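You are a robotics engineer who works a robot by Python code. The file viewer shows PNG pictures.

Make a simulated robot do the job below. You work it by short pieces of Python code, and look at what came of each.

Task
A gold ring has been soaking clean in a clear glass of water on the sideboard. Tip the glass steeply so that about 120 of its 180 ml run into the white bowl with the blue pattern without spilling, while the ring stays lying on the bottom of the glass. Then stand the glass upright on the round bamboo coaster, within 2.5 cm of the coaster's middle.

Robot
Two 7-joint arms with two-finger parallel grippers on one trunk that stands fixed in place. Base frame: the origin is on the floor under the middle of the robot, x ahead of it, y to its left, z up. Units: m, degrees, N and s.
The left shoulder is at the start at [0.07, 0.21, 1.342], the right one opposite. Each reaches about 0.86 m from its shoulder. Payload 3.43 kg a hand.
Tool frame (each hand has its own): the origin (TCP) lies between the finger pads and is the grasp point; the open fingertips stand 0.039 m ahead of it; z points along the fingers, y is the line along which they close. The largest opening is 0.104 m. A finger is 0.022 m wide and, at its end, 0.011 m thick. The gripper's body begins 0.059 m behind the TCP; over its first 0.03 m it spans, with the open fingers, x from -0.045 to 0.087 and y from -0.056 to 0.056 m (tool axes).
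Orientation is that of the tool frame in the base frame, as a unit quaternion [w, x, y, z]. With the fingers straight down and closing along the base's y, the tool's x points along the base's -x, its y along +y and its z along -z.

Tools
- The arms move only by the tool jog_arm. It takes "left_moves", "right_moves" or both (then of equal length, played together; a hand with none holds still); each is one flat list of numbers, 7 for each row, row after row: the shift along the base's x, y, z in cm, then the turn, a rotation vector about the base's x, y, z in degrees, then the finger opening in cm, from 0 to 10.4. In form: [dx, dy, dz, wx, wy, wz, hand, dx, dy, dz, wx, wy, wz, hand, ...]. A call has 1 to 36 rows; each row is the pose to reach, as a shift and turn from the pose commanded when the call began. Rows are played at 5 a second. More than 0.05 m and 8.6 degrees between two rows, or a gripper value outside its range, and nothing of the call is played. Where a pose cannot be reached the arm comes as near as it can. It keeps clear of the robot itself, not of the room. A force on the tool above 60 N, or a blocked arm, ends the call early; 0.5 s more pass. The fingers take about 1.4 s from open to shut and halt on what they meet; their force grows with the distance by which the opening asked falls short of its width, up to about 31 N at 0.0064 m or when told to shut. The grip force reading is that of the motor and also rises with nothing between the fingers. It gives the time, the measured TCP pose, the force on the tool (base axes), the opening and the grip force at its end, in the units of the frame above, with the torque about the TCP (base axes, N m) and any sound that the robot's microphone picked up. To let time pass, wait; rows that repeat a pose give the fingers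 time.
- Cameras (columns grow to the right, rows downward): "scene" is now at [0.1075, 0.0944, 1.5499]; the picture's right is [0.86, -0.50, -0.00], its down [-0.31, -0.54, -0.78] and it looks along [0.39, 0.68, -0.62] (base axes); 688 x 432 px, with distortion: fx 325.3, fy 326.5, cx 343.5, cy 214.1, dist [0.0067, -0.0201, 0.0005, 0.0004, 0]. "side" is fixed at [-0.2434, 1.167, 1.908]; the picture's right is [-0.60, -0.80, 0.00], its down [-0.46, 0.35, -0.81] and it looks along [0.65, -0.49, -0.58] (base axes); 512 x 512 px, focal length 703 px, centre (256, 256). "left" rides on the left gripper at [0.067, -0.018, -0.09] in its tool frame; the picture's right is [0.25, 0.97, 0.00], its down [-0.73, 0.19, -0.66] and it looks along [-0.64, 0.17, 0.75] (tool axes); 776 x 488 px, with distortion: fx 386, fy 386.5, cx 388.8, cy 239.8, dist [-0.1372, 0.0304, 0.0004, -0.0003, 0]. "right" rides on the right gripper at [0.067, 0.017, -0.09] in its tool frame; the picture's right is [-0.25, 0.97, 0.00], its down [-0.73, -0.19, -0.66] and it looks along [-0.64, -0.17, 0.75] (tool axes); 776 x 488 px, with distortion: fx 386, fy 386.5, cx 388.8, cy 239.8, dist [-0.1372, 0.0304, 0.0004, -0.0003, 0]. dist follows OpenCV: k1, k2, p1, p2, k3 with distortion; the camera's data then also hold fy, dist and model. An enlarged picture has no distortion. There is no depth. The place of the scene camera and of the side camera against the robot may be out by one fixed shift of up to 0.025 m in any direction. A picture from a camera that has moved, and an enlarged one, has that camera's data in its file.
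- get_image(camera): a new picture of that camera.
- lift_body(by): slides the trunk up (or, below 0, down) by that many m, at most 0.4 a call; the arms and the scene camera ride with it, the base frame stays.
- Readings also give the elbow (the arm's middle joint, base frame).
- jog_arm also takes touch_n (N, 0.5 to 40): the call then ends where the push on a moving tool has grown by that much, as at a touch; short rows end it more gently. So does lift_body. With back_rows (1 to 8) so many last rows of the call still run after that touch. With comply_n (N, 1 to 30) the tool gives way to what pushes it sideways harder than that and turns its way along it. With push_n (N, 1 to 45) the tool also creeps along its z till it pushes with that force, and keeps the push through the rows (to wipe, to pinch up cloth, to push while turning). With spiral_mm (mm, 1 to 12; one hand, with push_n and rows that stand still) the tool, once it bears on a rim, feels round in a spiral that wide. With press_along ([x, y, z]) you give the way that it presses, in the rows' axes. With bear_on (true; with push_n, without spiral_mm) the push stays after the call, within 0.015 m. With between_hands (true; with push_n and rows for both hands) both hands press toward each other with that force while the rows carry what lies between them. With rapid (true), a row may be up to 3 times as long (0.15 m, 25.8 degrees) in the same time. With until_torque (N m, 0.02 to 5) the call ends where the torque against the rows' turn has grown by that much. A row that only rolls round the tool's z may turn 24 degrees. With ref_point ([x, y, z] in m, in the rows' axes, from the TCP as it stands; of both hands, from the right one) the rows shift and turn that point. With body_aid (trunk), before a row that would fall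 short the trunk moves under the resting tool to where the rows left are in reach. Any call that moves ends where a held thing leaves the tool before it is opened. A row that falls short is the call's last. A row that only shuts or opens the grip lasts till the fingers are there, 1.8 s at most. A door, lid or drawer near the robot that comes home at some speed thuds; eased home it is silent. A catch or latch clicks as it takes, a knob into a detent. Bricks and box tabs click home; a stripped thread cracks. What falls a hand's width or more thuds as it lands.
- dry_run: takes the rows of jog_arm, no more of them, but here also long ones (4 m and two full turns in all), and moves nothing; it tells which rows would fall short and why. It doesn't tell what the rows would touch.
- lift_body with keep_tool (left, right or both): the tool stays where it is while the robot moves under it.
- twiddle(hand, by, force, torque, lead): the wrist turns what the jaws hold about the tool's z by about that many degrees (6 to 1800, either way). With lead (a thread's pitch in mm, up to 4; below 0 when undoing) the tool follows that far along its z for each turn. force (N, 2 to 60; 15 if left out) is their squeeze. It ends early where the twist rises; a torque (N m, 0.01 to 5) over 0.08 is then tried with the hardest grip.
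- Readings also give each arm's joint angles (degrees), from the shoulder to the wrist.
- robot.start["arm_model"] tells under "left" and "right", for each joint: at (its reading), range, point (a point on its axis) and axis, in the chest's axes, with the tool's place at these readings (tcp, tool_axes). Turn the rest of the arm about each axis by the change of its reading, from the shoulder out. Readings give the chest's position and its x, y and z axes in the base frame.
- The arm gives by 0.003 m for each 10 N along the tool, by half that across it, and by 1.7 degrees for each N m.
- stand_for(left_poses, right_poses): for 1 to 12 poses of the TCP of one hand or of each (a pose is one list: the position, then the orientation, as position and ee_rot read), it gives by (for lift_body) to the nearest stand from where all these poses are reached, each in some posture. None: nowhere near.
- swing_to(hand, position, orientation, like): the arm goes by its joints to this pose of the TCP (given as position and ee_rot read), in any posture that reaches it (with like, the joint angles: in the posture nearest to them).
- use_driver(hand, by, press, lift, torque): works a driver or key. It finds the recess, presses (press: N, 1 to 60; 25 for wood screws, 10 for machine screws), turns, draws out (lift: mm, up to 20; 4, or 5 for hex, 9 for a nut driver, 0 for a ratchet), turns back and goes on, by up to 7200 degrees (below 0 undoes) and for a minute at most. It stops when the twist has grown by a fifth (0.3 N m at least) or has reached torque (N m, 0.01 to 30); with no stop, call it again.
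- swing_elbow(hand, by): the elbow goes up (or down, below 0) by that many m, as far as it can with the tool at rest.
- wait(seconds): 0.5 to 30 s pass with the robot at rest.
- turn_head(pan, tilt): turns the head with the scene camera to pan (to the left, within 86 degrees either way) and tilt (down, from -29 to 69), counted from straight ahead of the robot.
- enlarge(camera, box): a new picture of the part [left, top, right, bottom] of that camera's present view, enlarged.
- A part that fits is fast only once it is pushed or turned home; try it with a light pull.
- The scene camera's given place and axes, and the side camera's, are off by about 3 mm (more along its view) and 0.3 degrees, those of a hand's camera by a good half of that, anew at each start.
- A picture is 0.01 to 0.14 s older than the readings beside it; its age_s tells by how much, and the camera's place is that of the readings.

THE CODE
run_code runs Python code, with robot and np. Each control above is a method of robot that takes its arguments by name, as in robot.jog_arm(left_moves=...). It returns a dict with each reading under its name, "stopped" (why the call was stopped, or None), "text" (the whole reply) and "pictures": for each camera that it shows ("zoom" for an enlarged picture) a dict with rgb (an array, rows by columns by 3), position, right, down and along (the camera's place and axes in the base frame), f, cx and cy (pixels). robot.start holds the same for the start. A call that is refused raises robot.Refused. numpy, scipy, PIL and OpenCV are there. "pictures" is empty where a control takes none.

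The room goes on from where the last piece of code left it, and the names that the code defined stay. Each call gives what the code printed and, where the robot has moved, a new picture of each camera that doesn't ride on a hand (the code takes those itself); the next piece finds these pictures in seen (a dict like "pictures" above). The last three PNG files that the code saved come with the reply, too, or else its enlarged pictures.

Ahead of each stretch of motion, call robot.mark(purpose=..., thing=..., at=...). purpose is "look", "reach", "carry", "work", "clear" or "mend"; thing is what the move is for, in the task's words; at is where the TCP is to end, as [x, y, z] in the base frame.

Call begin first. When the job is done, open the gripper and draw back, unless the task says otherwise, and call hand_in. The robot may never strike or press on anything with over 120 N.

Request:
begin()

```text
The code runs in /workdir/runs/start0.
t: 0.0
left_position: [0.3499, 0.4475, 1.3654]
left_ee_rot: [-0.001, 0.001, 1.0, -0.001]
left_wrist_force: [-0.1, -0.9, 0.0]
left_ft_torque: [0.02, 0.0, 0.01]
left_width: 0.1041
left_grasp_force: 0.0
left_joint angles: [-0.1, 141.0, 6.9, 104.7, -78.4, 50.3, 113.6]
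left_elbow: [0.0998, 0.4297, 1.6197]
right_position: [0.4448, 0.0399, 1.3721]
right_ee_rot: [-0.001, 0.0, 1.0, -0.001]
right_wrist_force: [-0.7, 0.0, -0.4]
right_ft_torque: [-0.02, -0.03, -0.01]
right_width: 0.104
right_grasp_force: 0.1
right_joint angles: [152.9, -4.9, -126.4, 88.3, -46.5, 63.6, -171.9]
right_elbow: [0.2443, -0.1579, 1.6461]
trunk travel left (down, up): [-0.837, 0.103]
chest position: [0.0039, 0.002, 1.3413]
chest axes: [[1.0, 0.0, -0.0027], [0.0, 1.0, -0.002], [0.0027, 0.002, 1.0]]
head pan, tilt: [59.8, 38.3]
at 0 s; pictures: scene, side
```

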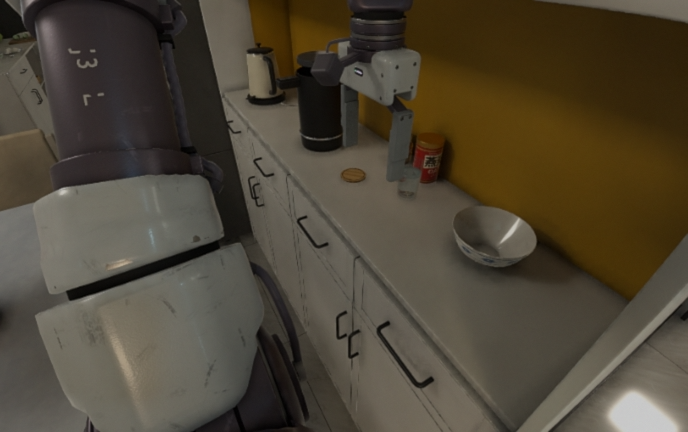

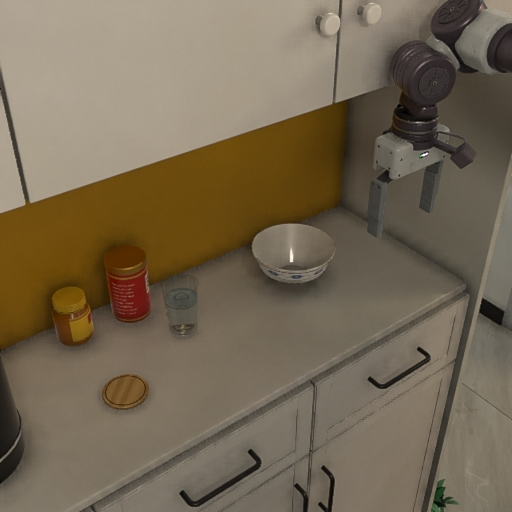

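```python
import pprint
from PIL import Image
s=robot.start
for k,v in s.items():
    if k not in('pictures','text'): print(k, v)
for c,p in s['pictures'].items():
    print(c,{k:v for k,v in p.items() if k!='rgb'})
z=robot.enlarge(camera='side',box=[130,250,230,350])
Z1=z['pictures']['zoom']; print({k:v for k,v in Z1.items() if k!='rgb'}, Z1['rgb'].shape)
Image.fromarray(Z1['rgb']).save('a.png')
L0=robot.get_image(camera='left')['pictures']['left'];Image.fromarray(L0['rgb']).save('b.png')
R0=robot.get_image(camera='right')['pictures']['right'];Image.fromarray(R0['rgb']).save('c.png')
```

```text
stopped None
t 0.0
left_position [0.3499, 0.4475, 1.3654]
left_ee_rot [-0.001, 0.001, 1.0, -0.001]
left_wrist_force [-0.1, -0.9, 0.0]
left_ft_torque [0.02, 0.0, 0.01]
left_width 0.1041
left_grasp_force 0.0
left_joint angles [-0.1, 141.0, 6.9, 104.7, -78.4, 50.3, 113.6]
left_elbow [0.0998, 0.4297, 1.6197]
right_position [0.4448, 0.0399, 1.3721]
right_ee_rot [-0.001, 0.0, 1.0, -0.001]
right_wrist_force [-0.7, 0.0, -0.4]
right_ft_torque [-0.02, -0.03, -0.01]
right_width 0.104
right_grasp_force 0.1
right_joint angles [152.9, -4.9, -126.4, 88.3, -46.5, 63.6, -171.9]
right_elbow [0.2443, -0.1579, 1.6461]
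trunk travel left (down, up) [-0.837, 0.103]
chest position [0.0039, 0.002, 1.3413]
chest axes [[1.0, 0.0, -0.0027], [0.0, 1.0, -0.002], [0.0027, 0.002, 1.0]]
head pan, tilt [59.8, 38.3]
arm_model {'left': {'at': [-0.13, 141.0, 6.9, 104.73, -78.45, 50.29, 113.56], 'range': [[-66.0, 170.0], [-23.0, 147.0], [-147.0, 147.0], [2.0, 144.0], [-84.0, 84.0], [-115.0, 115.0], [-172.0, 172.0]], 'point': [[0.0663, 0.1361, 0.0007], [0.0663, 0.2068, 0.0008], [0.0663, 0.2737, 0.0838], [0.0962, 0.4269, 0.2796], [0.3181, 0.3888, 0.2752], [0.3416, 0.4424, 0.2271], [0.3419, 0.4425, 0.1721]], 'axis': [[0.0, -1.0, -0.002], [1.0, 0.0, 0.0005], [0.0004, -0.6278, -0.7784], [0.1205, 0.7728, -0.6231], [-0.252, -0.5834, -0.7721], [-0.9166, 0.3997, -0.0028], [-0.0044, -0.003, 1.0]], 'slides': [False, False, False, False, False, False, False], 'tcp': [0.3425, 0.443, 0.0276], 'tool_axes': [[-1.0, 0.0, -0.0044], [-0.0001, 1.0, 0.003], [0.0044, 0.003, -1.0]]}, 'right': {'at': [152.92, -4.94, -126.35, 88.25, -46.45, 63.63, -171.93], 'range': [[-66.0, 170.0], [-23.0, 147.0], [-147.0, 147.0], [2.0, 144.0], [-84.0, 84.0], [-115.0, 115.0], [-172.0, 172.0]], 'point': [[0.0663, -0.1415, 0.0001], [0.0663, -0.2122, 0.0], [0.1144, -0.2032, 0.0947], [0.2416, -0.1579, 0.3056], [0.3687, 0.0236, 0.2656], [0.436, 0.0332, 0.2323], [0.4363, 0.0334, 0.1773]], 'axis': [[0.0, -1.0, -0.002], [0.8917, 0.0009, -0.4527], [0.451, 0.0843, 0.8885], [-0.7412, 0.5899, 0.3203], [0.4357, 0.0597, 0.8981], [-0.1405, 0.9901, 0.0023], [0.0045, 0.003, -1.0]], 'slides': [False, False, False, False, False, False, False], 'tcp': [0.4369, 0.0338, 0.0328], 'tool_axes': [[-1.0, 0.0, -0.0045], [-0.0001, 1.0, 0.003], [0.0045, 0.003, -1.0]]}}
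scene {'position': array([0.1075, 0.0944, 1.5499]), 'right': array([ 0.8639, -0.5037, -0.0014]), 'down': array([-0.3146, -0.5374, -0.7825]), 'along': array([ 0.3934,  0.6764, -0.6227]), 'f': 325.3, 'cx': 343.5, 'cy': 214.1, 'fy': 326.5, 'dist': array([ 0.0067, -0.0201,  0.0005,  0.0004,  0.    ]), 'model': 'radial', 'age_s': 0.046}
right {'position': array([0.376 , 0.0558, 1.463 ]), 'right': array([ 0.2503,  0.9682, -0.0012]), 'down': array([ 0.7311, -0.1882,  0.6558]), 'along': array([ 0.6347, -0.1651, -0.7549]), 'f': 386.0, 'cx': 388.8, 'cy': 239.8, 'fy': 386.5, 'dist': array([-0.1372,  0.0304,  0.0004, -0.0003,  0.    ]), 'model': 'radial', 'age_s': 0.041}
left {'position': array([0.2833, 0.4308, 1.4535]), 'right': array([-2.529e-01,  9.675e-01,  3.000e-04]), 'down': array([0.7304, 0.1907, 0.6558]), 'along': array([ 0.6344,  0.1661, -0.7549]), 'f': 386.0, 'cx': 388.8, 'cy': 239.8, 'fy': 386.5, 'dist': array([-0.1372,  0.0304,  0.0004, -0.0003,  0.    ]), 'model': 'radial', 'age_s': 0.037}
side {'position': array([-0.2434,  1.167 ,  1.908 ]), 'right': array([-0.6026, -0.798 ,  0.    ]), 'down': array([-0.4634,  0.3499, -0.8142]), 'along': array([ 0.6497, -0.4906, -0.5806]), 'f': 703.4, 'cx': 256.0, 'cy': 256.0, 'age_s': 0.038}
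{'position': array([-0.2434,  1.167 ,  1.908 ]), 'right': array([-0.6026, -0.798 ,  0.    ]), 'down': array([-0.4634,  0.3499, -0.8142]), 'along': array([ 0.6497, -0.4906, -0.5806]), 'f': 3601.2, 'cx': 645.1, 'cy': 30.7, 'age_s': 0.038} (512, 512, 3)
at 0 s; pictures: a.png, b.png, c.png
```

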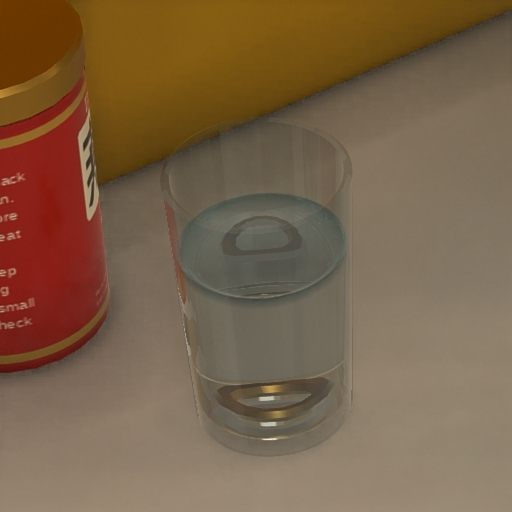

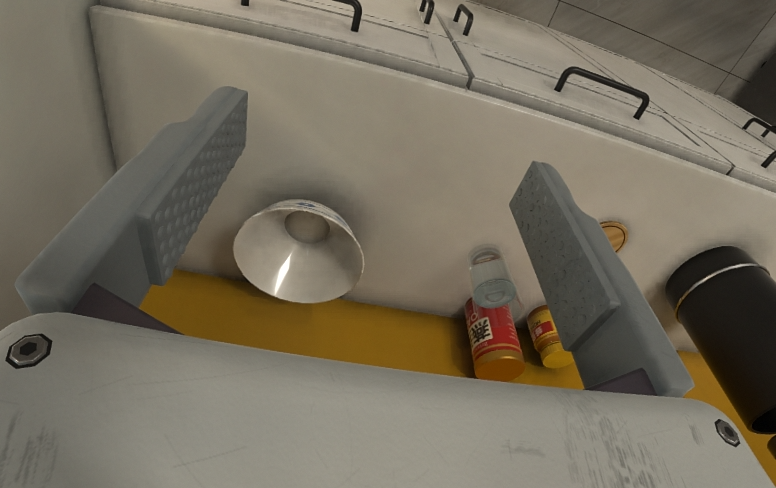

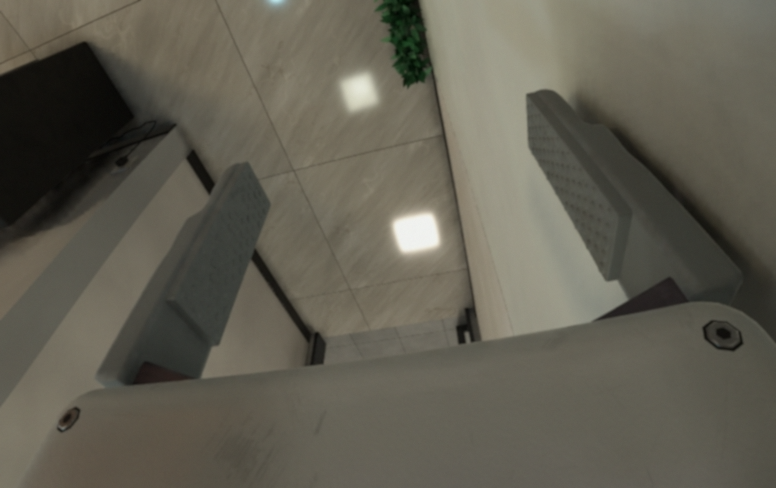

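```python
import cv2
from scipy.spatial.transform import Rotation as Rot
def ray(p,u,v):
    fy=p.get('fy',p['f'])
    if 'dist' in p:
        K=np.array([[p['f'],0,p['cx']],[0,fy,p['cy']],[0,0,1]])
        x,y=cv2.undistortPointsIter(np.array([[[u,v]]],float),K,np.array(p['dist'],float),None,None,(3,100,1e-9))[0,0]
    else: x,y=(u-p['cx'])/p['f'],(v-p['cy'])/fy
    d=x*np.array(p['right'])+y*np.array(p['down'])+np.array(p['along'])
    return np.array(p['position'],float),d/np.linalg.norm(d)
def proj(p,P):
    P=np.atleast_2d(P)-p['position']
    c=np.stack([P@p['right'],P@p['down'],P@p['along']],1)
    x,y=c[:,0]/c[:,2],c[:,1]/c[:,2]
    if 'dist' in p:
        k1,k2,p1,p2,k3=p['dist']; r2=x*x+y*y; k=1+k1*r2+k2*r2*r2
        x,y=x*k+2*p1*x*y+p2*(r2+2*x*x),y*k+p1*(r2+2*y*y)+2*p2*x*y
    return np.stack([p['cx']+p['f']*x,p['cy']+p.get('fy',p['f'])*y],1)
def tri(rs):
    A=np.zeros((3,3));b=np.zeros(3)
    for o,d in rs:
        M=np.eye(3)-np.outer(d,d);A+=M;b+=M@o
    P=np.linalg.solve(A,b)
    return P,[float(np.linalg.norm(np.cross(P-o,d))) for o,d in rs]
def onz(p,u,v,z):
    o,d=ray(p,u,v);return o+d*(z-o[2])/d[2]
def zoom(c,box,name=None):
    p=robot.enlarge(camera=c,box=box)['pictures']['zoom']
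    if name: Image.fromarray(p['rgb']).save(name)
    return p
ZG_l=zoom('left',[450,232,535,317],'a.png')
ZG_s=zoom('scene',[375,148,435,208],'b.png')
ZB_side=zoom('side',[243,205,343,305],'c.png')
for p in (ZG_l,ZG_s,ZB_side): print({k:v for k,v in p.items() if k!='rgb'},p['rgb'].shape)
```

```text
{'position': array([0.2833, 0.4308, 1.4535]), 'right': array([-2.529e-01,  9.675e-01,  3.000e-04]), 'down': array([0.7304, 0.1907, 0.6558]), 'along': array([ 0.6344,  0.1661, -0.7549]), 'f': 2162.7, 'cx': -204.4, 'cy': 44.5, 'age_s': 0.037} (487, 776, 3)
{'position': array([0.1075, 0.0944, 1.5499]), 'right': array([ 0.8639, -0.5037, -0.0014]), 'down': array([-0.3146, -0.5374, -0.7825]), 'along': array([ 0.3934,  0.6764, -0.6227]), 'f': 2358.1, 'cx': -101.5, 'cy': 477.3, 'age_s': 0.046} (433, 688, 3)
{'position': array([-0.2434,  1.167 ,  1.908 ]), 'right': array([-0.6026, -0.798 ,  0.    ]), 'down': array([-0.4634,  0.3499, -0.8142]), 'along': array([ 0.6497, -0.4906, -0.5806]), 'f': 3601.2, 'cx': 66.6, 'cy': 261.1, 'age_s': 0.038} (512, 512, 3)
at 0 s; pictures: a.png, b.png, c.png
```

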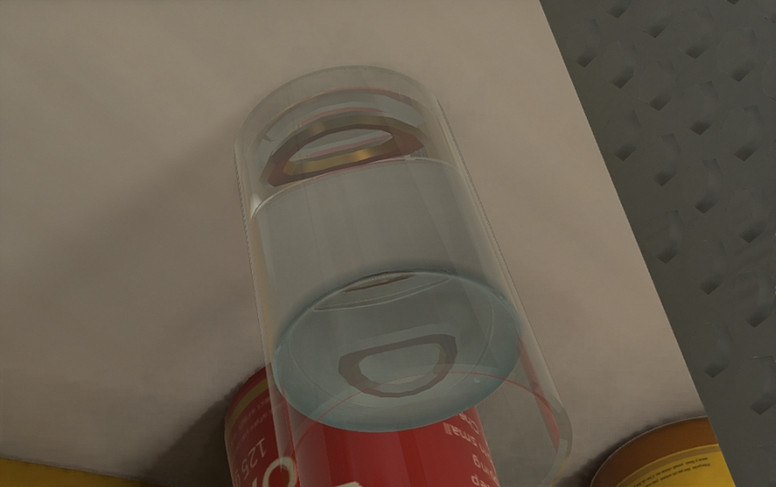

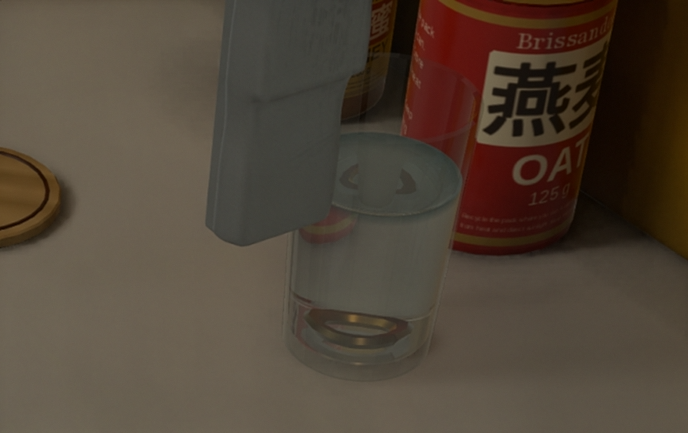

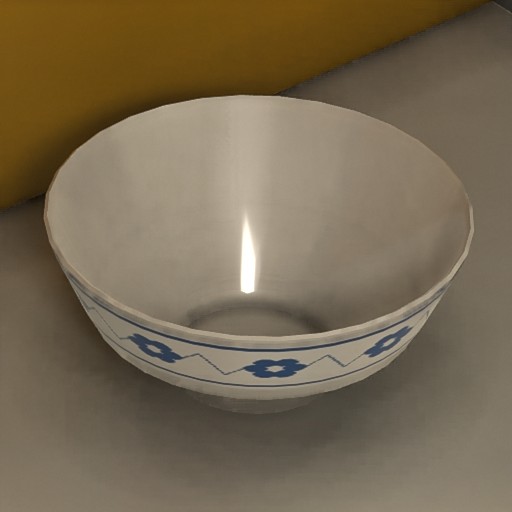

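```python
ZB_l=zoom('left',[220,170,380,330],'a.png')
ZB_s=zoom('scene',[445,185,545,285],'b.png')
ZC_side=zoom('side',[85,352,165,432],'c.png')
```

```text
at 0 s; pictures: a.png, b.png, c.png
```

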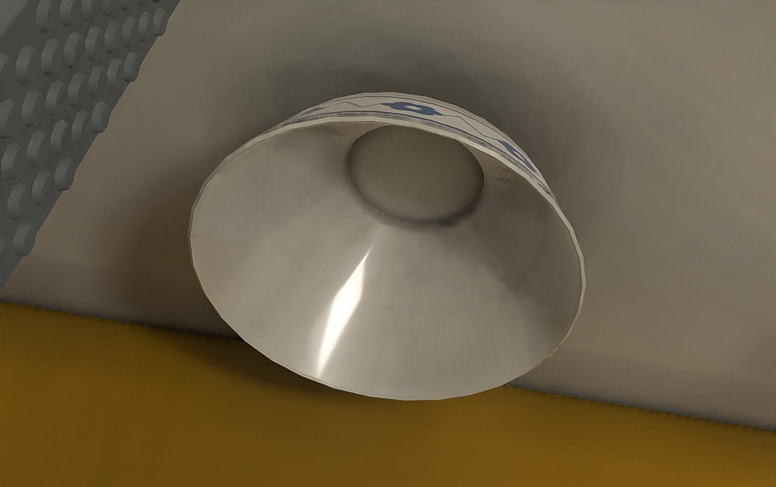

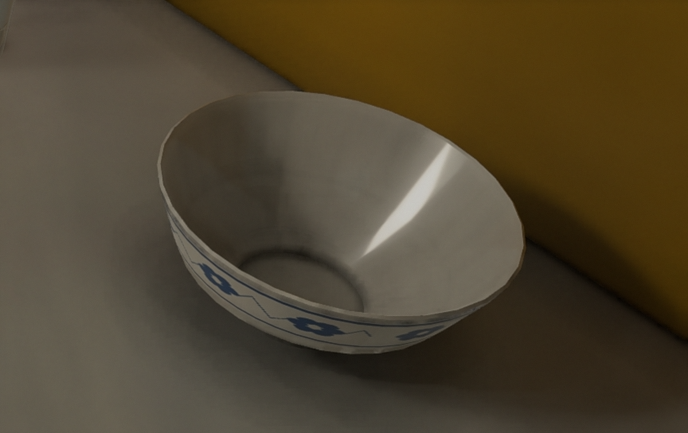

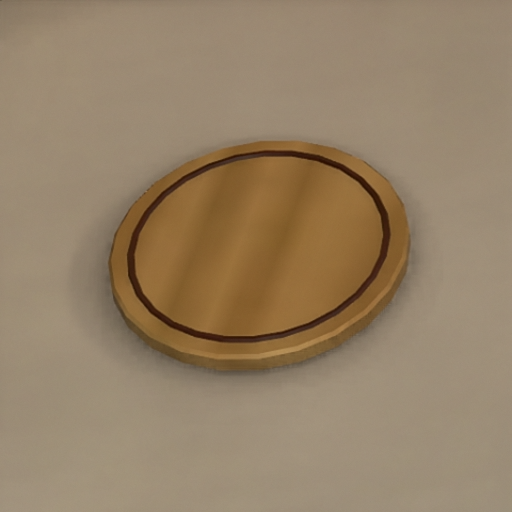

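```python
ZC_s=zoom('scene',[325,150,385,200],'a.png')
ZF_side=zoom('side',[355,150,455,250],'b.png')
ZF_s=zoom('scene',[325,85,425,195],'c.png')
```

```text
at 0 s; pictures: a.png, b.png, c.png
```

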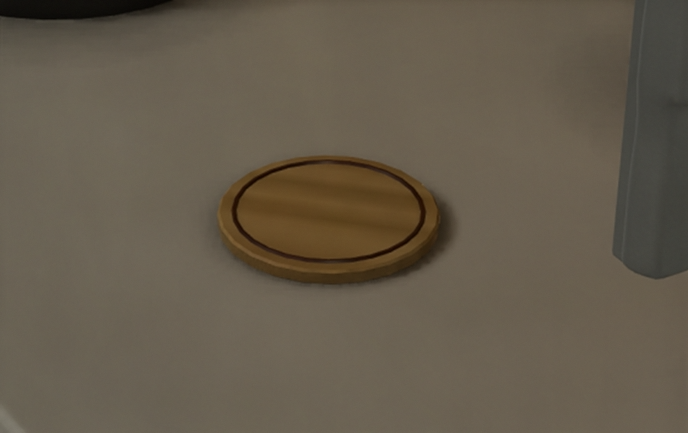

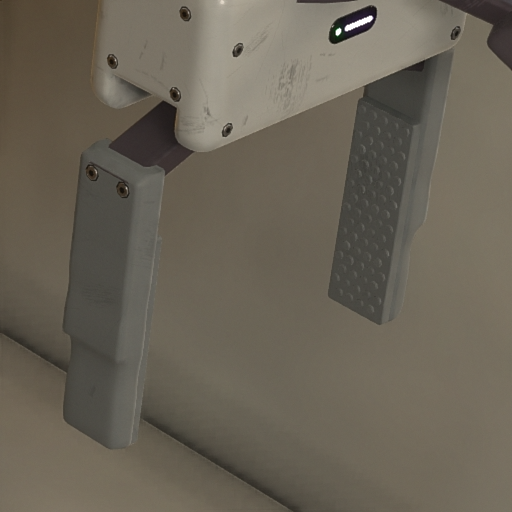

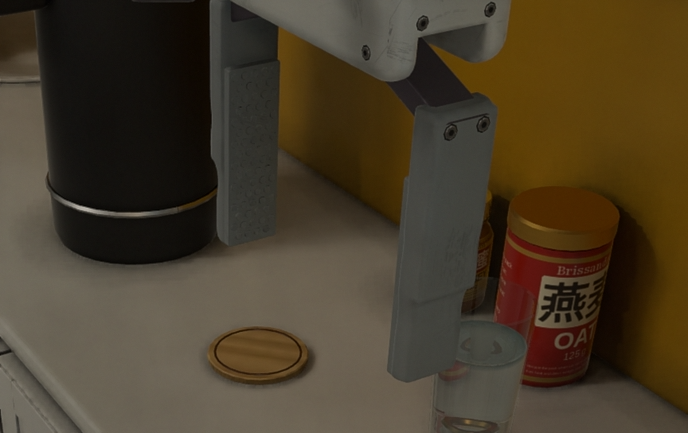

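```python
ZG_l2=zoom('left',[440,235,550,345],'a.png')
ZC_l=zoom('left',[580,200,650,270],'b.png')
ZJ_side=zoom('side',[40,230,210,400],'c.png')
```

```text
at 0 s; pictures: a.png, b.png, c.png
```

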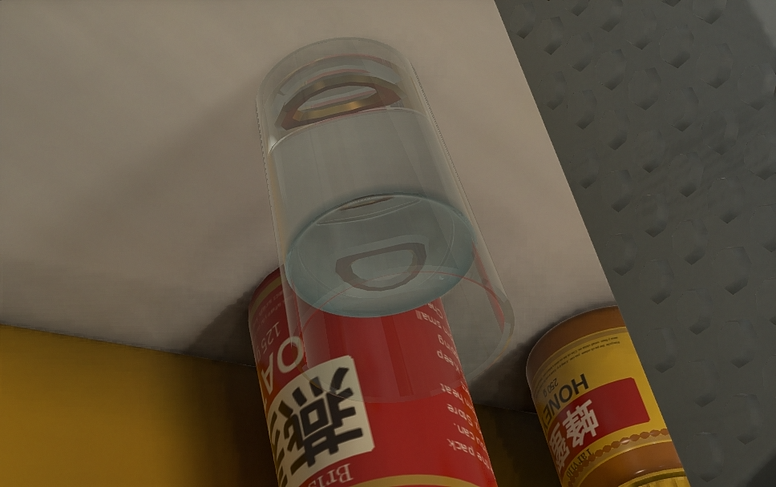

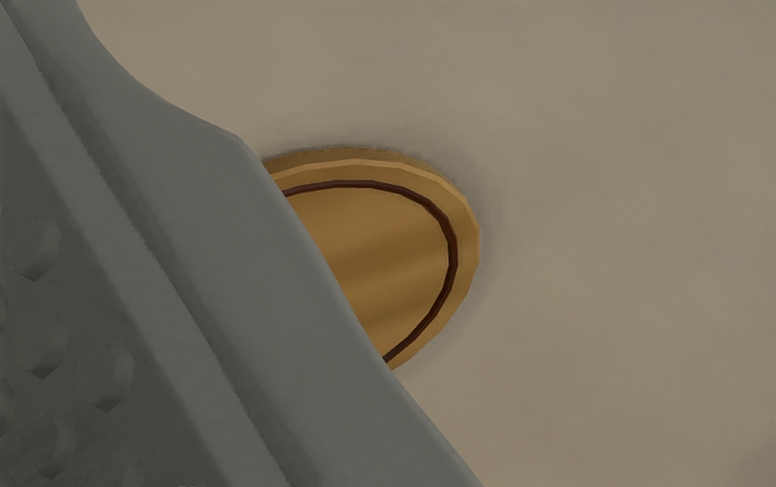

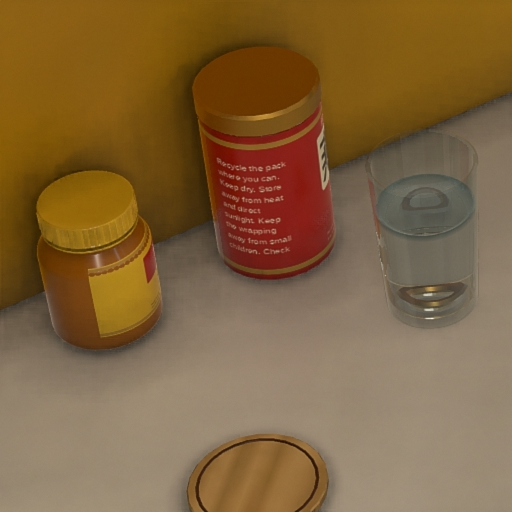

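```python
from scipy.optimize import least_squares
def sh(p,s):
    q=dict(p);q['position']=np.array(p['position'])+s;return q
T=np.array(robot.start['left_position'])
fing_side=[((329,294),T+[0.011,-0.052,-0.039]),((382,323),T+[-0.011,-0.052,-0.039])]
fing_s=[((229,244),T+[-0.011,0.052,-0.039]),((276,234),T+[0.011,0.052,-0.039])]
for uv,P in fing_side: print(uv,proj(ZF_side,P))
for uv,P in fing_s: print(uv,proj(ZF_s,P))
circ={
'bowl':[(ZB_side,'side',[(44,213),(72,155),(140,112),(245,95),(340,108),(420,143),(473,212),(452,277),(380,322),(260,343),(150,322),(70,273)]),
        (ZB_l,'l',[(189,240),(205,185),(260,135),(360,112),(450,130),(530,180),(585,270),(562,342),(500,385),(410,400),(300,374),(220,312)]),
        (ZB_s,'s',[(158,165),(180,120),(235,95),(300,91),(400,118),(480,163),(525,245),(500,290),(440,315),(370,320),(280,296),(200,245)])],
'coaster':[(ZC_side,'side',[(130,260),(160,199),(215,165),(280,153),(345,170),(386,232),(360,289),(300,327),(235,339),(165,319)]),
           (ZC_s,'s',[(234,210),(262,175),(328,161),(395,177),(423,212),(395,247),(328,261),(262,245)]),
           (ZC_l,'l',[(290,192),(355,184),(410,196),(442,222),(454,262),(437,312),(390,357)])],
'water':[(Z1,'side',[(179,252),(205,212),(265,193),(325,208),(346,240),(322,281),(260,299),(200,284)]),
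         (ZG_l,'l',[(273,365),(305,305),(390,270),(470,279),(522,333),(490,392),(400,429),(320,421)]),
         (ZG_s,'s',[(350,133),(400,137),(440,153),(461,183),(440,208),(390,215),(345,207)])],
'grim':[(Z1,'side',[(161,180),(190,139),(260,117),(325,133),(352,168)]),
        (ZG_l2,'l',[(515,322),(500,360),(470,384),(400,403),(340,393),(300,355)]),
        (ZG_s,'s',[(400,54),(445,68),(476,100)])],
}
names=list(circ)
init={'bowl':[0.65,0.5,1.0,0.09],'coaster':[0.55,0.9,0.9,0.04],'water':[0.65,0.8,1,0.03],'grim':[0.65,0.8,1,0.03]}
def res(x,same=False,pr=False):
    S={'side':x[0:3],'s':x[0:3] if same else x[3:6],'l':np.zeros(3)}
    r=[]
    for p,k,fs in((ZF_side,'side',fing_side),(ZF_s,'s',fing_s)):
        for uv,P in fs:
            o,d=ray(sh(p,S[k]),*uv); r+=list(np.cross(P-o,d))
    for i,n in enumerate(names):
        c=x[6+4*i:10+4*i]
        for p,k,pts in circ[n]:
            e=[np.linalg.norm(onz(sh(p,S[k]),u,v,c[2])[:2]-c[:2])-c[3] for u,v in pts]
            if pr: print(n,k,np.round(np.array(e)*1000,1))
            r+=e
    r+=list(x[:6]*0.02)
    return np.array(r)
for same in(True,False):
    f=least_squares(res,np.r_[np.zeros(6),np.concatenate([init[n] for n in names])],args=(same,))
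    print(same,f.cost,np.round(f.x[:6],4))
    for i,n in enumerate(names):print(n,np.round(f.x[6+4*i:10+4*i],4))
    res(f.x,same,True)
```

```text
(329, 294) [[309.95795064 294.42721153]]
(382, 323) [[364.24554158 324.72871709]]
(229, 244) [[209.83665142 213.55082112]]
(276, 234) [[257.63906657 201.17692644]]
True 0.00012746557569810656 [-0.0045  0.016   0.0083 -0.      0.     -0.    ]
bowl [0.6515 0.4053 1.0923 0.0859]
coaster [0.5678 0.8486 1.0237 0.0342]
water [0.6457 0.6805 1.0952 0.0302]
grim [0.644  0.6819 1.1287 0.0336]
bowl side [ 1.8  2.3  4.3  3.7  1.3 -0.2 -1.2 -2.5 -3.2 -1.  -0.8  0.6]
bowl l [-0.  -0.5  0.6  1.9  0.8 -1.5 -0.2 -0.7 -0.7 -0.  -0.4 -1.1]
bowl s [ 1.4  0.6 -0.4 -0.8 -4.5 -2.1 -1.9 -2.  -1.1  2.2  2.9  2.3]
coaster side [ 0.3  0.4  0.5  0.7 -0.  -0.5 -1.3 -1.6 -0.9 -0.5]
coaster s [-0.  -1.  -1.3 -1.5 -0.5  0.3  1.   0.4]
coaster l [0.1 0.5 0.6 0.7 1.1 1.6 0.9]
water side [ 0.9  1.6  2.1  0.5 -0.9 -1.3 -1.3 -0.4]
water l [-0.3  0.6  0.9  0.3  1.3  0.9  0.3 -0.1]
water s [-0.1 -2.1 -2.4 -1.1  0.3  0.   0.2]
grim side [ 1.1  1.9  3.   0.9 -0.2]
grim l [-0.7  0.4  1.2  1.  -0.6 -0.5]
grim s [-2.5 -2.9 -2. ]
False 0.0017419694373976733 [ 0.559  -0.7114 -0.5255  0.195   0.3107 -0.1568]
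bowl [0.3814 0.425  1.3497 0.0283]
coaster [-0.5353  0.617   1.3752  0.8733]
water [0.2406 0.4222 1.433  0.0674]
grim [0.3833 0.5135 1.2073 0.2179]
bowl side [-0.3 -1.4 -1.8 -1.   0.3  2.   3.9  4.9  5.1  4.4  3.1  1.3]
bowl l [ -0.8  -3.9  -7.   -9.8 -11.1 -10.8  -6.2  -1.9   1.4   3.7   4.    2. ]
bowl s [ 7.9  5.6  2.2 -1.2 -5.3 -7.2 -4.6 -1.2  2.3  5.1  7.5  8.8]
coaster side [-0.1  0.   0.1  0.  -0.1 -0.3 -0.4 -0.5 -0.5 -0.3]
coaster s [-0.8 -0.2  0.6  1.3  1.3  0.7 -0.1 -0.7]
coaster l [-0.7 -2.  -2.3 -1.7 -0.3  2.1  4.9]
water side [-1.8 -0.9  0.5  1.6  1.8  0.9 -0.5 -1.7]
water l [ 0.2 -1.1 -1.7 -1.4 -0.2  1.1  1.8  1.5]
water s [ 2.9  1.6  0.1 -1.6 -2.  -1.2  0.1]
grim side [-6.  -0.4  3.8  3.1 -0.6]
grim l [-10.2   2.9   9.8  12.2   4.4 -12.6]
grim s [ 2.4 -0.  -8.7]
at 0 s; pictures: none, as the robot has not moved
```

```python
def adj(p,s,w):
    q=dict(p);q['position']=np.array(p['position'])+s
    R=Rot.from_rotvec(w)
    for k in('right','down','along'):q[k]=R.apply(np.array(p[k]))
    return q
def cams(x):
    return {'side':(x[0:3]+x[3:6],x[6:9]),'s':(x[0:3]+x[9:12],x[12:15]),'l':(x[15:18],x[18:21])}
def res2(x,pr=False):
    C=cams(x);r=[]
    for p,k,fs in((ZF_side,'side',fing_side),(ZF_s,'s',fing_s)):
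        for uv,P in fs:
            o,d=ray(adj(p,*C[k]),*uv); r+=list(np.cross(P-o,d)/0.0015)
            if pr: print(k,np.round(np.cross(P-o,d)*1000,1))
    for i,n in enumerate(names):
        c=x[21+4*i:25+4*i]
        for p,k,pts in circ[n]:
            q=adj(p,*C[k])
            e=np.array([np.linalg.norm(onz(q,u,v,c[2])[:2]-c[:2])-c[3] for u,v in pts])
            if pr: print(n,k,np.round(e*1000,1))
            r+=list(e/0.001)
    sg=np.r_[[.015]*3,[.003]*3,[.005]*3,[.003]*3,[.005]*3,[.002]*3,[.003]*3]
    return np.r_[r,x[:21]/sg]
x0=np.r_[[-0.0045,0.016,0.0083],np.zeros(18),[0.6515,0.4053,1.0923,0.0859,0.5678,0.8486,1.0237,0.0342,0.6457,0.6805,1.0952,0.0302,0.644,0.6819,1.1287,0.0336]]
f=least_squares(res2,x0,x_scale=0.01)
print(f.cost,np.round(f.x[:21].reshape(-1,3),4))
for i,n in enumerate(names):print(n,np.round(f.x[21+4*i:25+4*i],4))
res2(f.x,True);CAL=cams(f.x)
```

```text
18.098501511480098 [[ 0.0001  0.0095  0.0082]
 [ 0.0004  0.0004 -0.0007]
 [ 0.0021  0.0024 -0.0009]
 [-0.0004 -0.      0.001 ]
 [ 0.0017  0.0011  0.0051]
 [ 0.0018 -0.     -0.0007]
 [-0.0028  0.0003 -0.0009]]
bowl [0.6526 0.4036 1.0916 0.0858]
coaster [0.5673 0.8452 1.0248 0.0338]
water [0.6449 0.678  1.0962 0.0301]
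grim [0.6434 0.6791 1.1297 0.0333]
side [-0.2  0.2 -0.4]
side [-0.3 -0.1 -0.1]
s [ 0.6 -0.2  0.2]
s [-0.3  0.5  0.4]
bowl side [-0.2 -0.7  0.9  0.6 -0.6 -0.6  0.3 -0.  -0.7  0.7 -0.2 -0.1]
bowl l [-0.  -0.8  0.1  1.5  0.5 -1.5  0.  -0.2 -0.1  0.6  0.3 -0.7]
bowl s [-0.5 -0.1  0.4  1.1 -1.5  1.1  0.5 -0.7 -1.   1.3  0.9 -0.3]
coaster side [ 0.1 -0.3 -0.4 -0.  -0.2  0.1 -0.2 -0.5 -0.  -0.1]
coaster s [-0.   0.   0.3 -0.1  0.2  0.2  0.3 -0.3]
coaster l [ 0.3  0.2 -0.  -0.2  0.   0.5  0. ]
water side [-0.  -0.5  0.1 -0.3 -0.3  0.4  0.2 -0.1]
water l [ 0.2  0.8  0.7 -0.2  0.5  0.2  0.1  0.1]
water s [ 0.4 -0.5 -0.4  0.4  0.8 -0.8 -1.5]
grim side [ 0.5 -0.1  0.8 -0.1  0.5]
grim l [-0.8  0.   0.8  0.7 -0.6 -0.2]
grim s [-0.6 -0.7 -0.2]
at 0 s; pictures: none, as the robot has not moved
```

```python
A=lambda p,k:adj(p,*CAL[k])
SIDE=A(robot.start['pictures']['side'],'side');SC=A(robot.start['pictures']['scene'],'s');LC=A(L0,'l')
def fitc(obs,x0,z=None):
    def r(c):
        return [np.linalg.norm(onz(p,u,v,c[2] if z is None else z)[:2]-c[:2])-c[3] for p,pts in obs for u,v in pts]
    f=least_squares(r,x0);return np.round(f.x,4),np.round(f.fun*1000,1)
print('foot',fitc([(A(Z1,'side'),[(205,428),(230,448),(275,456),(320,443),(348,415)]),(A(ZG_l,'l'),[(238,125),(270,88),(330,66),(390,69),(430,92)]),(A(ZG_s,'s'),[(288,348),(310,370),(355,380),(400,372),(427,352)])],[0.645,0.678,1.02,0.028]))
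print('coaster foot',fitc([(A(ZC_side,'side'),[(125,325),(170,360),(230,371),(300,361),(370,320),(405,270)]),(A(ZC_s,'s'),[(228,250),(270,276),(330,284),(390,275),(430,248)]),(A(ZC_l,'l'),[(280,154),(345,144),(410,156),(450,183)])],[0.567,0.845,1.02,0.04]))
print('oat top',fitc([(A(ZJ_side,'side'),[(194,88),(215,59),(265,46),(305,56),(320,78),(300,105),(250,117),(210,108)]),(A(ZF_s,'s'),[(510,207),(530,191),(565,186),(600,194),(619,214),(600,230),(560,233),(525,223)])],[0.73,0.75,1.15,0.04]))
print('honey top',fitc([(A(ZJ_side,'side'),[(50,320),(70,343),(105,349),(140,337),(161,310)])],[0.73,0.85,1.018,0.04],1.018))
zc=1.018
for n,p,uv in [('wall',SIDE,(200,265)),('wall',SIDE,(340,207)),('wall',SIDE,(10,348)),('front',SIDE,(465,290)),('front',SIDE,(310,377)),('front',SIDE,(95,500)),('front',SC,(356,253)),('wall',SC,(628,298)),('thermos',SC,(322,151)),('thermos',SC,(302,143)),('thermos',SC,(342,143)),('thermos',SIDE,(24,450))]:
    print(n,np.round(onz(p,*uv,zc),3))
# upper cupboard: lower front edge, assume it runs along y
for uv in [(27,203),(335,103)]:
    o,d=ray(SIDE,*uv)
    print([np.round(o+d*(x-o[0])/d[0],3) for x in(0.42,0.46,0.5,0.55)])
for uv in [(540,0),(687,22)]:
    o,d=ray(SC,*uv)
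    print([np.round(o+d*(x-o[0])/d[0],3) for x in(0.42,0.46,0.5,0.55)])
```

```text
foot (array([0.6445, 0.678 , 1.0205, 0.0286]), array([ 0.1,  0.1,  0.4, -0.3, -0.6,  0.9,  1.2,  0.4, -0.1, -0.2, -0.8,
        0.9, -0.4, -1.7,  0.2]))
coaster foot (array([0.5673, 0.8454, 1.0185, 0.0395]), array([ 0.2,  0.2, -0.4, -0.6, -0.9, -0.1,  0.2,  0.4, -0.3,  0.1, -0.1,
        0.5,  0.7,  0.1, -0. ]))
oat top (array([0.7541, 0.7284, 1.1487, 0.0385]), array([ 0.2, -0.4, -0.9, -1.3,  0.1,  0.7, -0.8, -0.9,  0.5, -2.1,  1.9,
        2. , -0.2, -0.6,  1. ,  1. ]))
honey top (array([0.76  , 0.8479, 1.0415, 0.0343]), array([ 0.5, -1. ,  0.5,  0.4, -0.4]))
wall [0.8   0.539 1.018]
wall [0.794 0.138 1.018]
wall [0.796 0.962 1.018]
front [0.4   0.153 1.018]
front [0.405 0.568 1.018]
front [0.405 0.985 1.018]
front [0.399 0.555 1.018]
wall [0.808 0.17  1.018]
thermos [0.559 1.043 1.018]
thermos [0.523 1.136 1.018]
thermos [0.651 1.061 1.018]
thermos [0.556 1.032 1.018]
[array([0.42 , 0.983, 1.522]), array([0.46 , 0.971, 1.498]), array([0.5  , 0.96 , 1.475]), array([0.55 , 0.945, 1.445])]
[array([0.42 , 0.538, 1.52 ]), array([0.46 , 0.5  , 1.496]), array([0.5  , 0.461, 1.472]), array([0.55 , 0.413, 1.442])]
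[array([0.42 , 0.307, 1.53 ]), array([0.46 , 0.333, 1.526]), array([0.5  , 0.359, 1.522]), array([0.55 , 0.392, 1.517])]
[array([0.42 , 0.198, 1.529]), array([0.46 , 0.21 , 1.526]), array([0.5  , 0.222, 1.522]), array([0.55 , 0.237, 1.517])]
at 0 s; pictures: none, as the robot has not moved
```

```python
def vol(theta,rb=0.0268,rt=0.0317,H=0.1045,head=0):
    th=np.radians(theta);h=(np.arange(2000)+.5)/2000*H;r=rb+(rt-rb)*h/H
    # water where h cos - u sin <= H cos - rt sin + head
    u0=(h*np.cos(th)-(H*np.cos(th)-rt*np.sin(th)+head))/np.sin(th)
    c=np.clip(u0/r,-1,1);a=r*r*(np.arccos(c)-c*np.sqrt(1-c*c))
    return a.sum()*H/2000*1e6
print([(t,round(vol(t))) for t in(40,44,46,48,50,55,60,65,68,70,72,73,74,76,78,80)])
AM=robot.start['arm_model']['left']
def fk(q,chest=np.array([0.0039,0.002,1.3413])):
    R=np.eye(3);t=np.zeros(3);pts=[]
    for i in range(7):
        p=np.array(AM['point'][i]);a=np.array(AM['axis'][i]);a=a/np.linalg.norm(a)
        pts.append(R@p+t+chest)
        Ri=Rot.from_rotvec(a*np.radians(q[i]-AM['at'][i])).as_matrix()
        t=R@(p-Ri@p)+t;R=R@Ri
    return R@np.array(AM['tcp'])+t+chest,R@np.array(AM['tool_axes']).T,np.array(pts)
def toolR(yaw,pitch,up=True):
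    y,p=np.radians([yaw,pitch])
    z=np.array([np.cos(y)*np.cos(p),np.sin(y)*np.cos(p),-np.sin(p)])
    x=np.array([np.cos(y)*np.sin(p),np.sin(y)*np.sin(p),np.cos(p)])*(1 if up else -1)
    return Rot.from_matrix(np.stack([x,np.cross(z,x),z],1))
def wq(R): q=R.as_quat();return [q[3],q[0],q[1],q[2]]
def Rq(q): return Rot.from_quat([q[1],q[2],q[3],q[0]])
lo,hi=np.array(AM['range']).T
def ik(P,R,q0,dz=0,w=0.002):
    ch=np.array([0.0039,0.002,1.3413+dz])
    def r(q):
        p,M,_=fk(q,ch)
        return np.r_[(p-P)*100,Rot.from_matrix(M@R.as_matrix().T).as_rotvec()*30,(q-q0)*w]
    f=least_squares(r,np.clip(q0,lo+.1,hi-.1),bounds=(lo,hi))
    return f.x,np.linalg.norm(f.fun[:6]),fk(f.x,ch)[2]
def tilt(yaw,th): return Rot.from_rotvec(np.radians(th)*np.array([np.cos(np.radians(yaw)),np.sin(np.radians(yaw)),0]))
G=np.array([0.6445,0.678,1.078]);Cc=np.array([0.5673,0.8453,1.084]);B=np.array([0.6526,0.4036,1.0916])
for up in(True,False):
  for pit in(10,20):
    poses=[list(G)+wq(toolR(35,pit,up)),list(Cc)+wq(toolR(50,pit,up)),[0.63,0.49,1.16]+wq(tilt(15,73)*toolR(15,pit,up))]
    print(up,pit,robot.stand_for(left_poses=poses)['text'])
rng=np.random.default_rng(0)
for dz in(0,-0.12):
  for k in range(10):
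    q,e,pts=ik(G,toolR(35,15),rng.uniform(lo,hi),dz)
    if e<0.1: print(dz,np.round(q),np.round(pts[3],2),np.round(pts[4],2))
```

```text
[(40, 202), (44, 191), (46, 185), (48, 179), (50, 172), (55, 152), (60, 127), (65, 98), (68, 80), (70, 69), (72, 58), (73, 52), (74, 47), (76, 37), (78, 28), (80, 20)]
True 10 by: -0.2
True 20 by: -0.2
False 10 by: -0.2
False 20 by: -0.2
0 [  30.   28.   29.   63.   -6.  -28. -172.] [0.25 0.39 1.09] [0.42 0.53 1.11]
0 [ 35.  21.  42.  63.  -9. -29. 172.] [0.28 0.36 1.09] [0.43 0.52 1.11]
0 [  35.   60.  -41.   63.    7.  -28. -106.] [0.2  0.51 1.2 ] [0.41 0.56 1.14]
0 [  26.   39.    9.   63.   -2.  -26. -149.] [0.22 0.44 1.11] [0.42 0.54 1.12]
0 [  26.   48.   -9.   63.    2.  -26. -131.] [0.2  0.47 1.14] [0.41 0.55 1.13]
0 [ 63.  66. -93.  63.  10. -31. -78.] [0.22 0.52 1.26] [0.42 0.56 1.15]
0 [ 44.  64. -60.  63.   8. -29. -94.] [0.21 0.52 1.22] [0.41 0.56 1.14]
0 [  27.   34.   19.   63.   -4.  -27. -160.] [0.23 0.41 1.1 ] [0.42 0.53 1.12]
-0.12 [ 68.  74. -75.  75.  -8. -35. -84.] [0.19 0.54 1.18] [0.41 0.57 1.15]
-0.12 [ 49.  70. -46.  75. -10. -36. -96.] [0.19 0.54 1.15] [0.41 0.57 1.14]
-0.12 [ 74.   6.  84.  75.   7. -48.  99.] [0.41 0.28 1.13] [0.48 0.49 1.13]
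-0.12 [  33.   59.  -12.   75.  -12.  -39. -117.] [0.2  0.51 1.08] [0.41 0.57 1.12]
-0.12 [ 115.   67. -147.   75.   -2.  -33.  -56.] [0.22 0.53 1.27] [0.42 0.56 1.17]
at 0 s; pictures: scene, side
```

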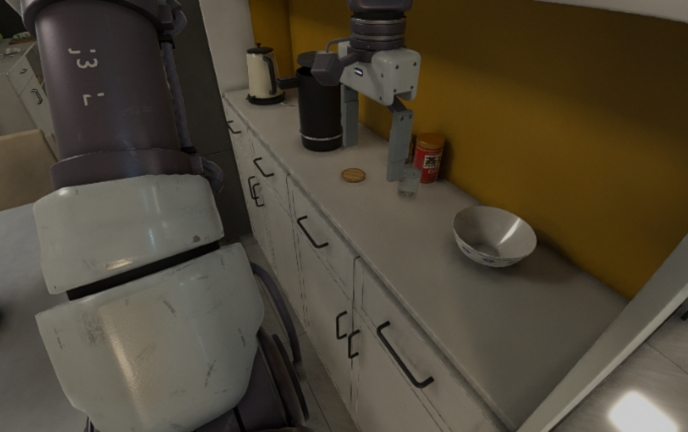

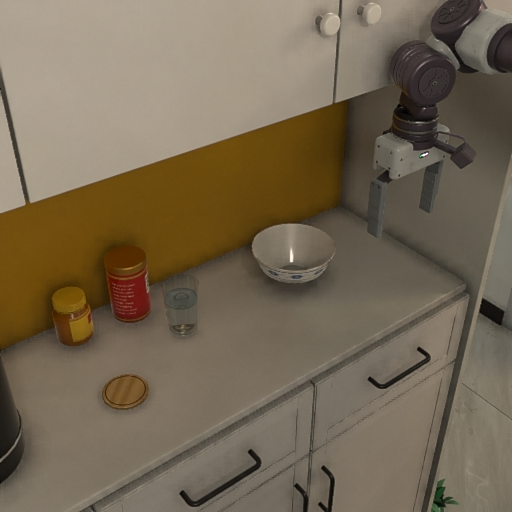

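```python
for uv in [(421,10),(442,135),(466,290)]: print('panel foot',np.round(onz(R0,*uv,0),3))
for dz in(-0.1,-0.15,-0.2):
    for yaw in(40,50):
        q,e,pts=ik(Cc-[0,0,.007],toolR(yaw,15),np.array([70,70,-80,50,0,-30,-80.]),dz)
        print('coaster',dz,yaw,round(e,2),np.round(q),np.round(pts[3],2))
for dz in(-0.15,-0.2):
  for yaw in(0,15,25,35):
    d=np.array([np.sin(np.radians(yaw)),-np.cos(np.radians(yaw)),0])
    P=B-0.09*d;P[2]=1.16
    for q0 in([30,70,-40,100,-10,-40,-100.],[60,95,-70,100,-10,-40,-70.]):
        q=np.array(q0);out=[]
        for th in(0,25,50,76):
            q,e,pts=ik(P,tilt(yaw,th)*toolR(yaw,15),q,dz)
            if th in(0,76): out.append((round(e,2),np.round(q).tolist(),np.round(pts[3],2).tolist()))
        print(dz,yaw,out)
```

```text
panel foot [0.625 0.103 0.   ]
panel foot [1.109 0.09  0.   ]
panel foot [2.083 0.068 0.   ]
coaster -0.1 40 0.0 [ 68.  74. -82.  43.  -2.  -8. -82.] [0.19 0.54 1.2 ]
coaster -0.1 50 0.0 [ 68.  72. -81.  46.  -5. -22. -80.] [0.2  0.54 1.2 ]
coaster -0.15 40 0.0 [ 75.  77. -80.  47. -10. -10. -87.] [0.18 0.55 1.17]
coaster -0.15 50 0.0 [ 75.  75. -79.  50. -11. -24. -84.] [0.19 0.54 1.17]
coaster -0.2 40 0.0 [ 83.  77. -77.  48. -18. -11. -92.] [0.18 0.55 1.14]
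coaster -0.2 50 0.0 [ 82.  75. -76.  50. -18. -26. -89.] [0.19 0.55 1.13]
-0.15 0 [(np.float64(0.0), [54.0, 72.0, -31.0, 94.0, -37.0, -20.0, -94.0], [0.18, 0.54, 1.14]), (np.float64(0.0), [57.0, 75.0, -52.0, 103.0, -7.0, -41.0, -172.0], [0.18, 0.55, 1.15])]
-0.15 0 [(np.float64(0.0), [76.0, 78.0, -64.0, 95.0, -28.0, -17.0, -87.0], [0.17, 0.55, 1.18]), (np.float64(0.0), [75.0, 77.0, -76.0, 103.0, -3.0, -41.0, -167.0], [0.18, 0.55, 1.17])]
-0.15 15 [(np.float64(0.0), [53.0, 72.0, -30.0, 105.0, -43.0, -43.0, -81.0], [0.19, 0.54, 1.14]), (np.float64(0.0), [65.0, 73.0, -63.0, 110.0, -2.0, -65.0, -172.0], [0.2, 0.54, 1.15])]
-0.15 15 [(np.float64(0.0), [77.0, 77.0, -63.0, 106.0, -36.0, -41.0, -75.0], [0.18, 0.55, 1.18]), (np.float64(0.0), [85.0, 74.0, -86.0, 110.0, -4.0, -65.0, -163.0], [0.2, 0.54, 1.18])]
-0.15 25 [(np.float64(0.0), [55.0, 67.0, -28.0, 110.0, -57.0, -59.0, -69.0], [0.21, 0.53, 1.13]), (np.float64(0.01), [93.0, 67.0, -87.0, 110.0, -46.0, -80.0, -125.0], [0.23, 0.52, 1.2])]
-0.15 25 [(np.float64(0.0), [79.0, 73.0, -62.0, 110.0, -50.0, -56.0, -60.0], [0.2, 0.54, 1.18]), (np.float64(0.0), [100.0, 65.0, -95.0, 109.0, -58.0, -79.0, -111.0], [0.25, 0.52, 1.22])]
-0.15 35 [(np.float64(0.0), [36.0, 39.0, 3.0, 115.0, -18.0, -86.0, -133.0], [0.26, 0.43, 0.99]), (np.float64(0.0), [60.0, 58.0, -42.0, 110.0, -50.0, -98.0, -141.0], [0.26, 0.5, 1.11])]
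-0.15 35 [(np.float64(0.01), [90.0, 64.0, -70.0, 110.0, -84.0, -66.0, -25.0], [0.25, 0.52, 1.2]), (np.float64(2.29), [128.0, 36.0, -147.0, 103.0, -84.0, -58.0, -47.0], [0.32, 0.41, 1.36])]
-0.2 0 [(np.float64(0.0), [64.0, 70.0, -31.0, 92.0, -48.0, -21.0, -92.0], [0.2, 0.54, 1.11]), (np.float64(0.0), [63.0, 74.0, -47.0, 103.0, -20.0, -42.0, -168.0], [0.19, 0.54, 1.11])]
-0.2 0 [(np.float64(0.0), [84.0, 76.0, -62.0, 93.0, -38.0, -16.0, -86.0], [0.18, 0.55, 1.15]), (np.float64(0.0), [84.0, 76.0, -74.0, 103.0, -16.0, -41.0, -162.0], [0.18, 0.55, 1.14])]
-0.2 15 [(np.float64(0.0), [64.0, 69.0, -30.0, 103.0, -56.0, -43.0, -77.0], [0.21, 0.54, 1.11]), (np.float64(0.0), [73.0, 72.0, -57.0, 109.0, -27.0, -65.0, -158.0], [0.21, 0.54, 1.12])]
-0.2 15 [(np.float64(0.0), [85.0, 75.0, -61.0, 104.0, -48.0, -39.0, -71.0], [0.19, 0.54, 1.15]), (np.float64(0.0), [92.0, 73.0, -80.0, 109.0, -28.0, -64.0, -149.0], [0.2, 0.54, 1.15])]
-0.2 25 [(np.float64(0.0), [69.0, 65.0, -32.0, 107.0, -72.0, -57.0, -61.0], [0.23, 0.52, 1.11]), (np.float64(0.0), [86.0, 63.0, -64.0, 108.0, -73.0, -79.0, -115.0], [0.26, 0.51, 1.14])]
-0.2 25 [(np.float64(0.0), [89.0, 71.0, -62.0, 108.0, -64.0, -53.0, -54.0], [0.21, 0.53, 1.16]), (np.float64(0.0), [99.0, 62.0, -82.0, 107.0, -77.0, -76.0, -104.0], [0.26, 0.51, 1.18])]
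-0.2 35 [(np.float64(0.01), [114.0, 63.0, -93.0, 109.0, -84.0, -57.0, -20.0], [0.24, 0.51, 1.22]), (np.float64(1.61), [135.0, 36.0, -147.0, 104.0, -84.0, -53.0, -52.0], [0.3, 0.4, 1.33])]
-0.2 35 [(np.float64(0.01), [114.0, 63.0, -93.0, 109.0, -84.0, -57.0, -20.0], [0.24, 0.51, 1.22]), (np.float64(1.61), [135.0, 36.0, -147.0, 104.0, -84.0, -53.0, -52.0], [0.3, 0.4, 1.33])]
at 0 s; pictures: none, as the robot has not moved
```

```python
ZP_s=zoom('scene',[488,232,688,432],'a.png')
ZP_r=zoom('right',[380,0,776,380],'b.png')
ZP_side=zoom('side',[400,200,512,400],'c.png')
```

```text
at 0 s; pictures: a.png, b.png, c.png
```

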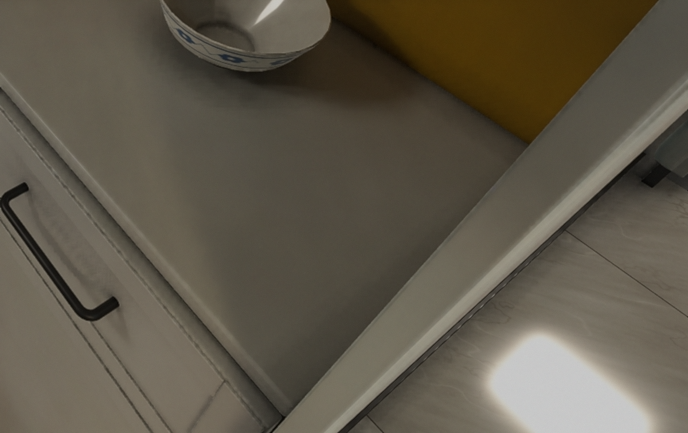

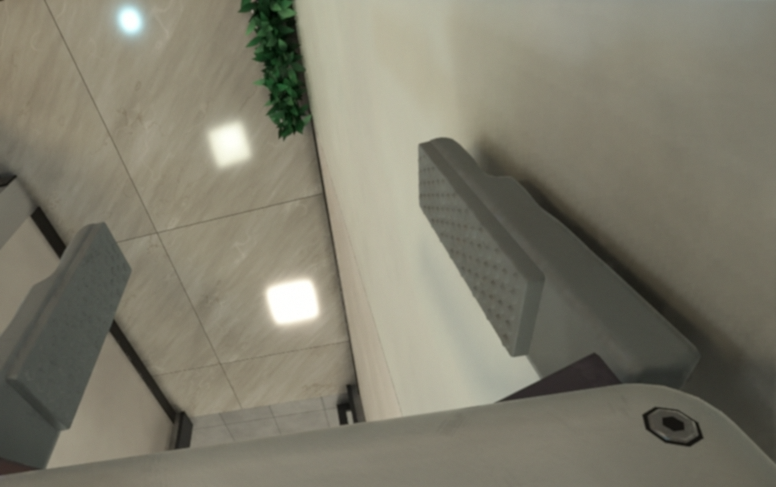

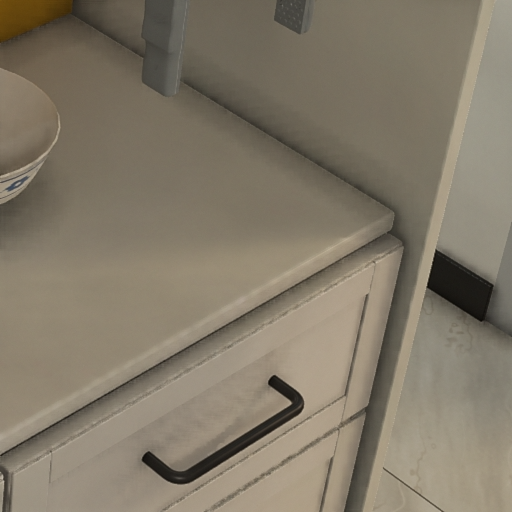

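```python
def hl(p,uv):
    o,d=ray(p,*uv);return o[:2],d[:2]/np.linalg.norm(d[:2])
for n,p,uvs in [('s inner',A(ZP_s,'s'),[(276,428),(658,2)]),('s outer',A(ZP_s,'s'),[(340,432),(687,110)]),('side inner',A(ZP_side,'side'),[(362,505),(483,2)]),('side outer',A(ZP_side,'side'),[(376,505),(496,2)])]:
    for uv in uvs:
        o,d=hl(p,uv);print(n,[(x,round(o[1]+d[1]*(x-o[0])/d[0],4)) for x in(0.33,0.35,0.37)])
for uv in [(298,30),(325,195),(348,340)]: print('foot',np.round(onz(ZP_r,*uv,0),3))
for uv in [(75,15),(392,212)]: print('counter end',np.round(onz(A(ZP_side,'side'),*uv,1.019),3))
```

```text
s inner [(0.33, np.float64(0.1228)), (0.35, np.float64(0.1245)), (0.37, np.float64(0.1262))]
s inner [(0.33, np.float64(0.1225)), (0.35, np.float64(0.1241)), (0.37, np.float64(0.1258))]
s outer [(0.33, np.float64(0.1043)), (0.35, np.float64(0.1044)), (0.37, np.float64(0.1044))]
s outer [(0.33, np.float64(0.1041)), (0.35, np.float64(0.1041)), (0.37, np.float64(0.1041))]
side inner [(0.33, np.float64(0.2201)), (0.35, np.float64(0.1868)), (0.37, np.float64(0.1534))]
side inner [(0.33, np.float64(0.2169)), (0.35, np.float64(0.1833)), (0.37, np.float64(0.1498))]
side outer [(0.33, np.float64(0.199)), (0.35, np.float64(0.1649)), (0.37, np.float64(0.1307))]
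side outer [(0.33, np.float64(0.2009)), (0.35, np.float64(0.1669)), (0.37, np.float64(0.1328))]
foot [0.587 0.106 0.   ]
foot [1.118 0.102 0.   ]
foot [1.901 0.092 0.   ]
counter end [0.795 0.133 1.019]
counter end [0.415 0.135 1.019]
at 0 s; pictures: none, as the robot has not moved
```

```python
G=np.array([0.6445,0.678,1.072]);Cc=np.array([0.5673,0.8453,1.078])
for n,p in [('G',list(G)+wq(toolR(30,15))),('C',list(Cc)+wq(toolR(45,15))),('C+.1',list(Cc+[0,0,.1])+wq(toolR(45,15))),('C+.15',list(Cc+[0,0,.15])+wq(toolR(45,15))),('P',[0.64,0.49,1.16]+wq(tilt(10,73)*toolR(10,15))),('P+.15',[0.64,0.49,1.31]+wq(tilt(10,73)*toolR(10,15)))]:
    print(n,robot.stand_for(left_poses=[[float(a) for a in p]])['text'])
print(robot.dry_run(right_moves=[0,-1,0,0,0,0,10.4,0,-3,0,0,0,0,10.4,0,-4,0,0,0,0,10.4])['text'])
```

```text
G by: -0.2
C by: -0.2
C+.1 by: -0.1
C+.15 by: 0.0
P by: 0.0
P+.15 by: 0.0
every row is in reach
at 0 s; pictures: scene, side
```

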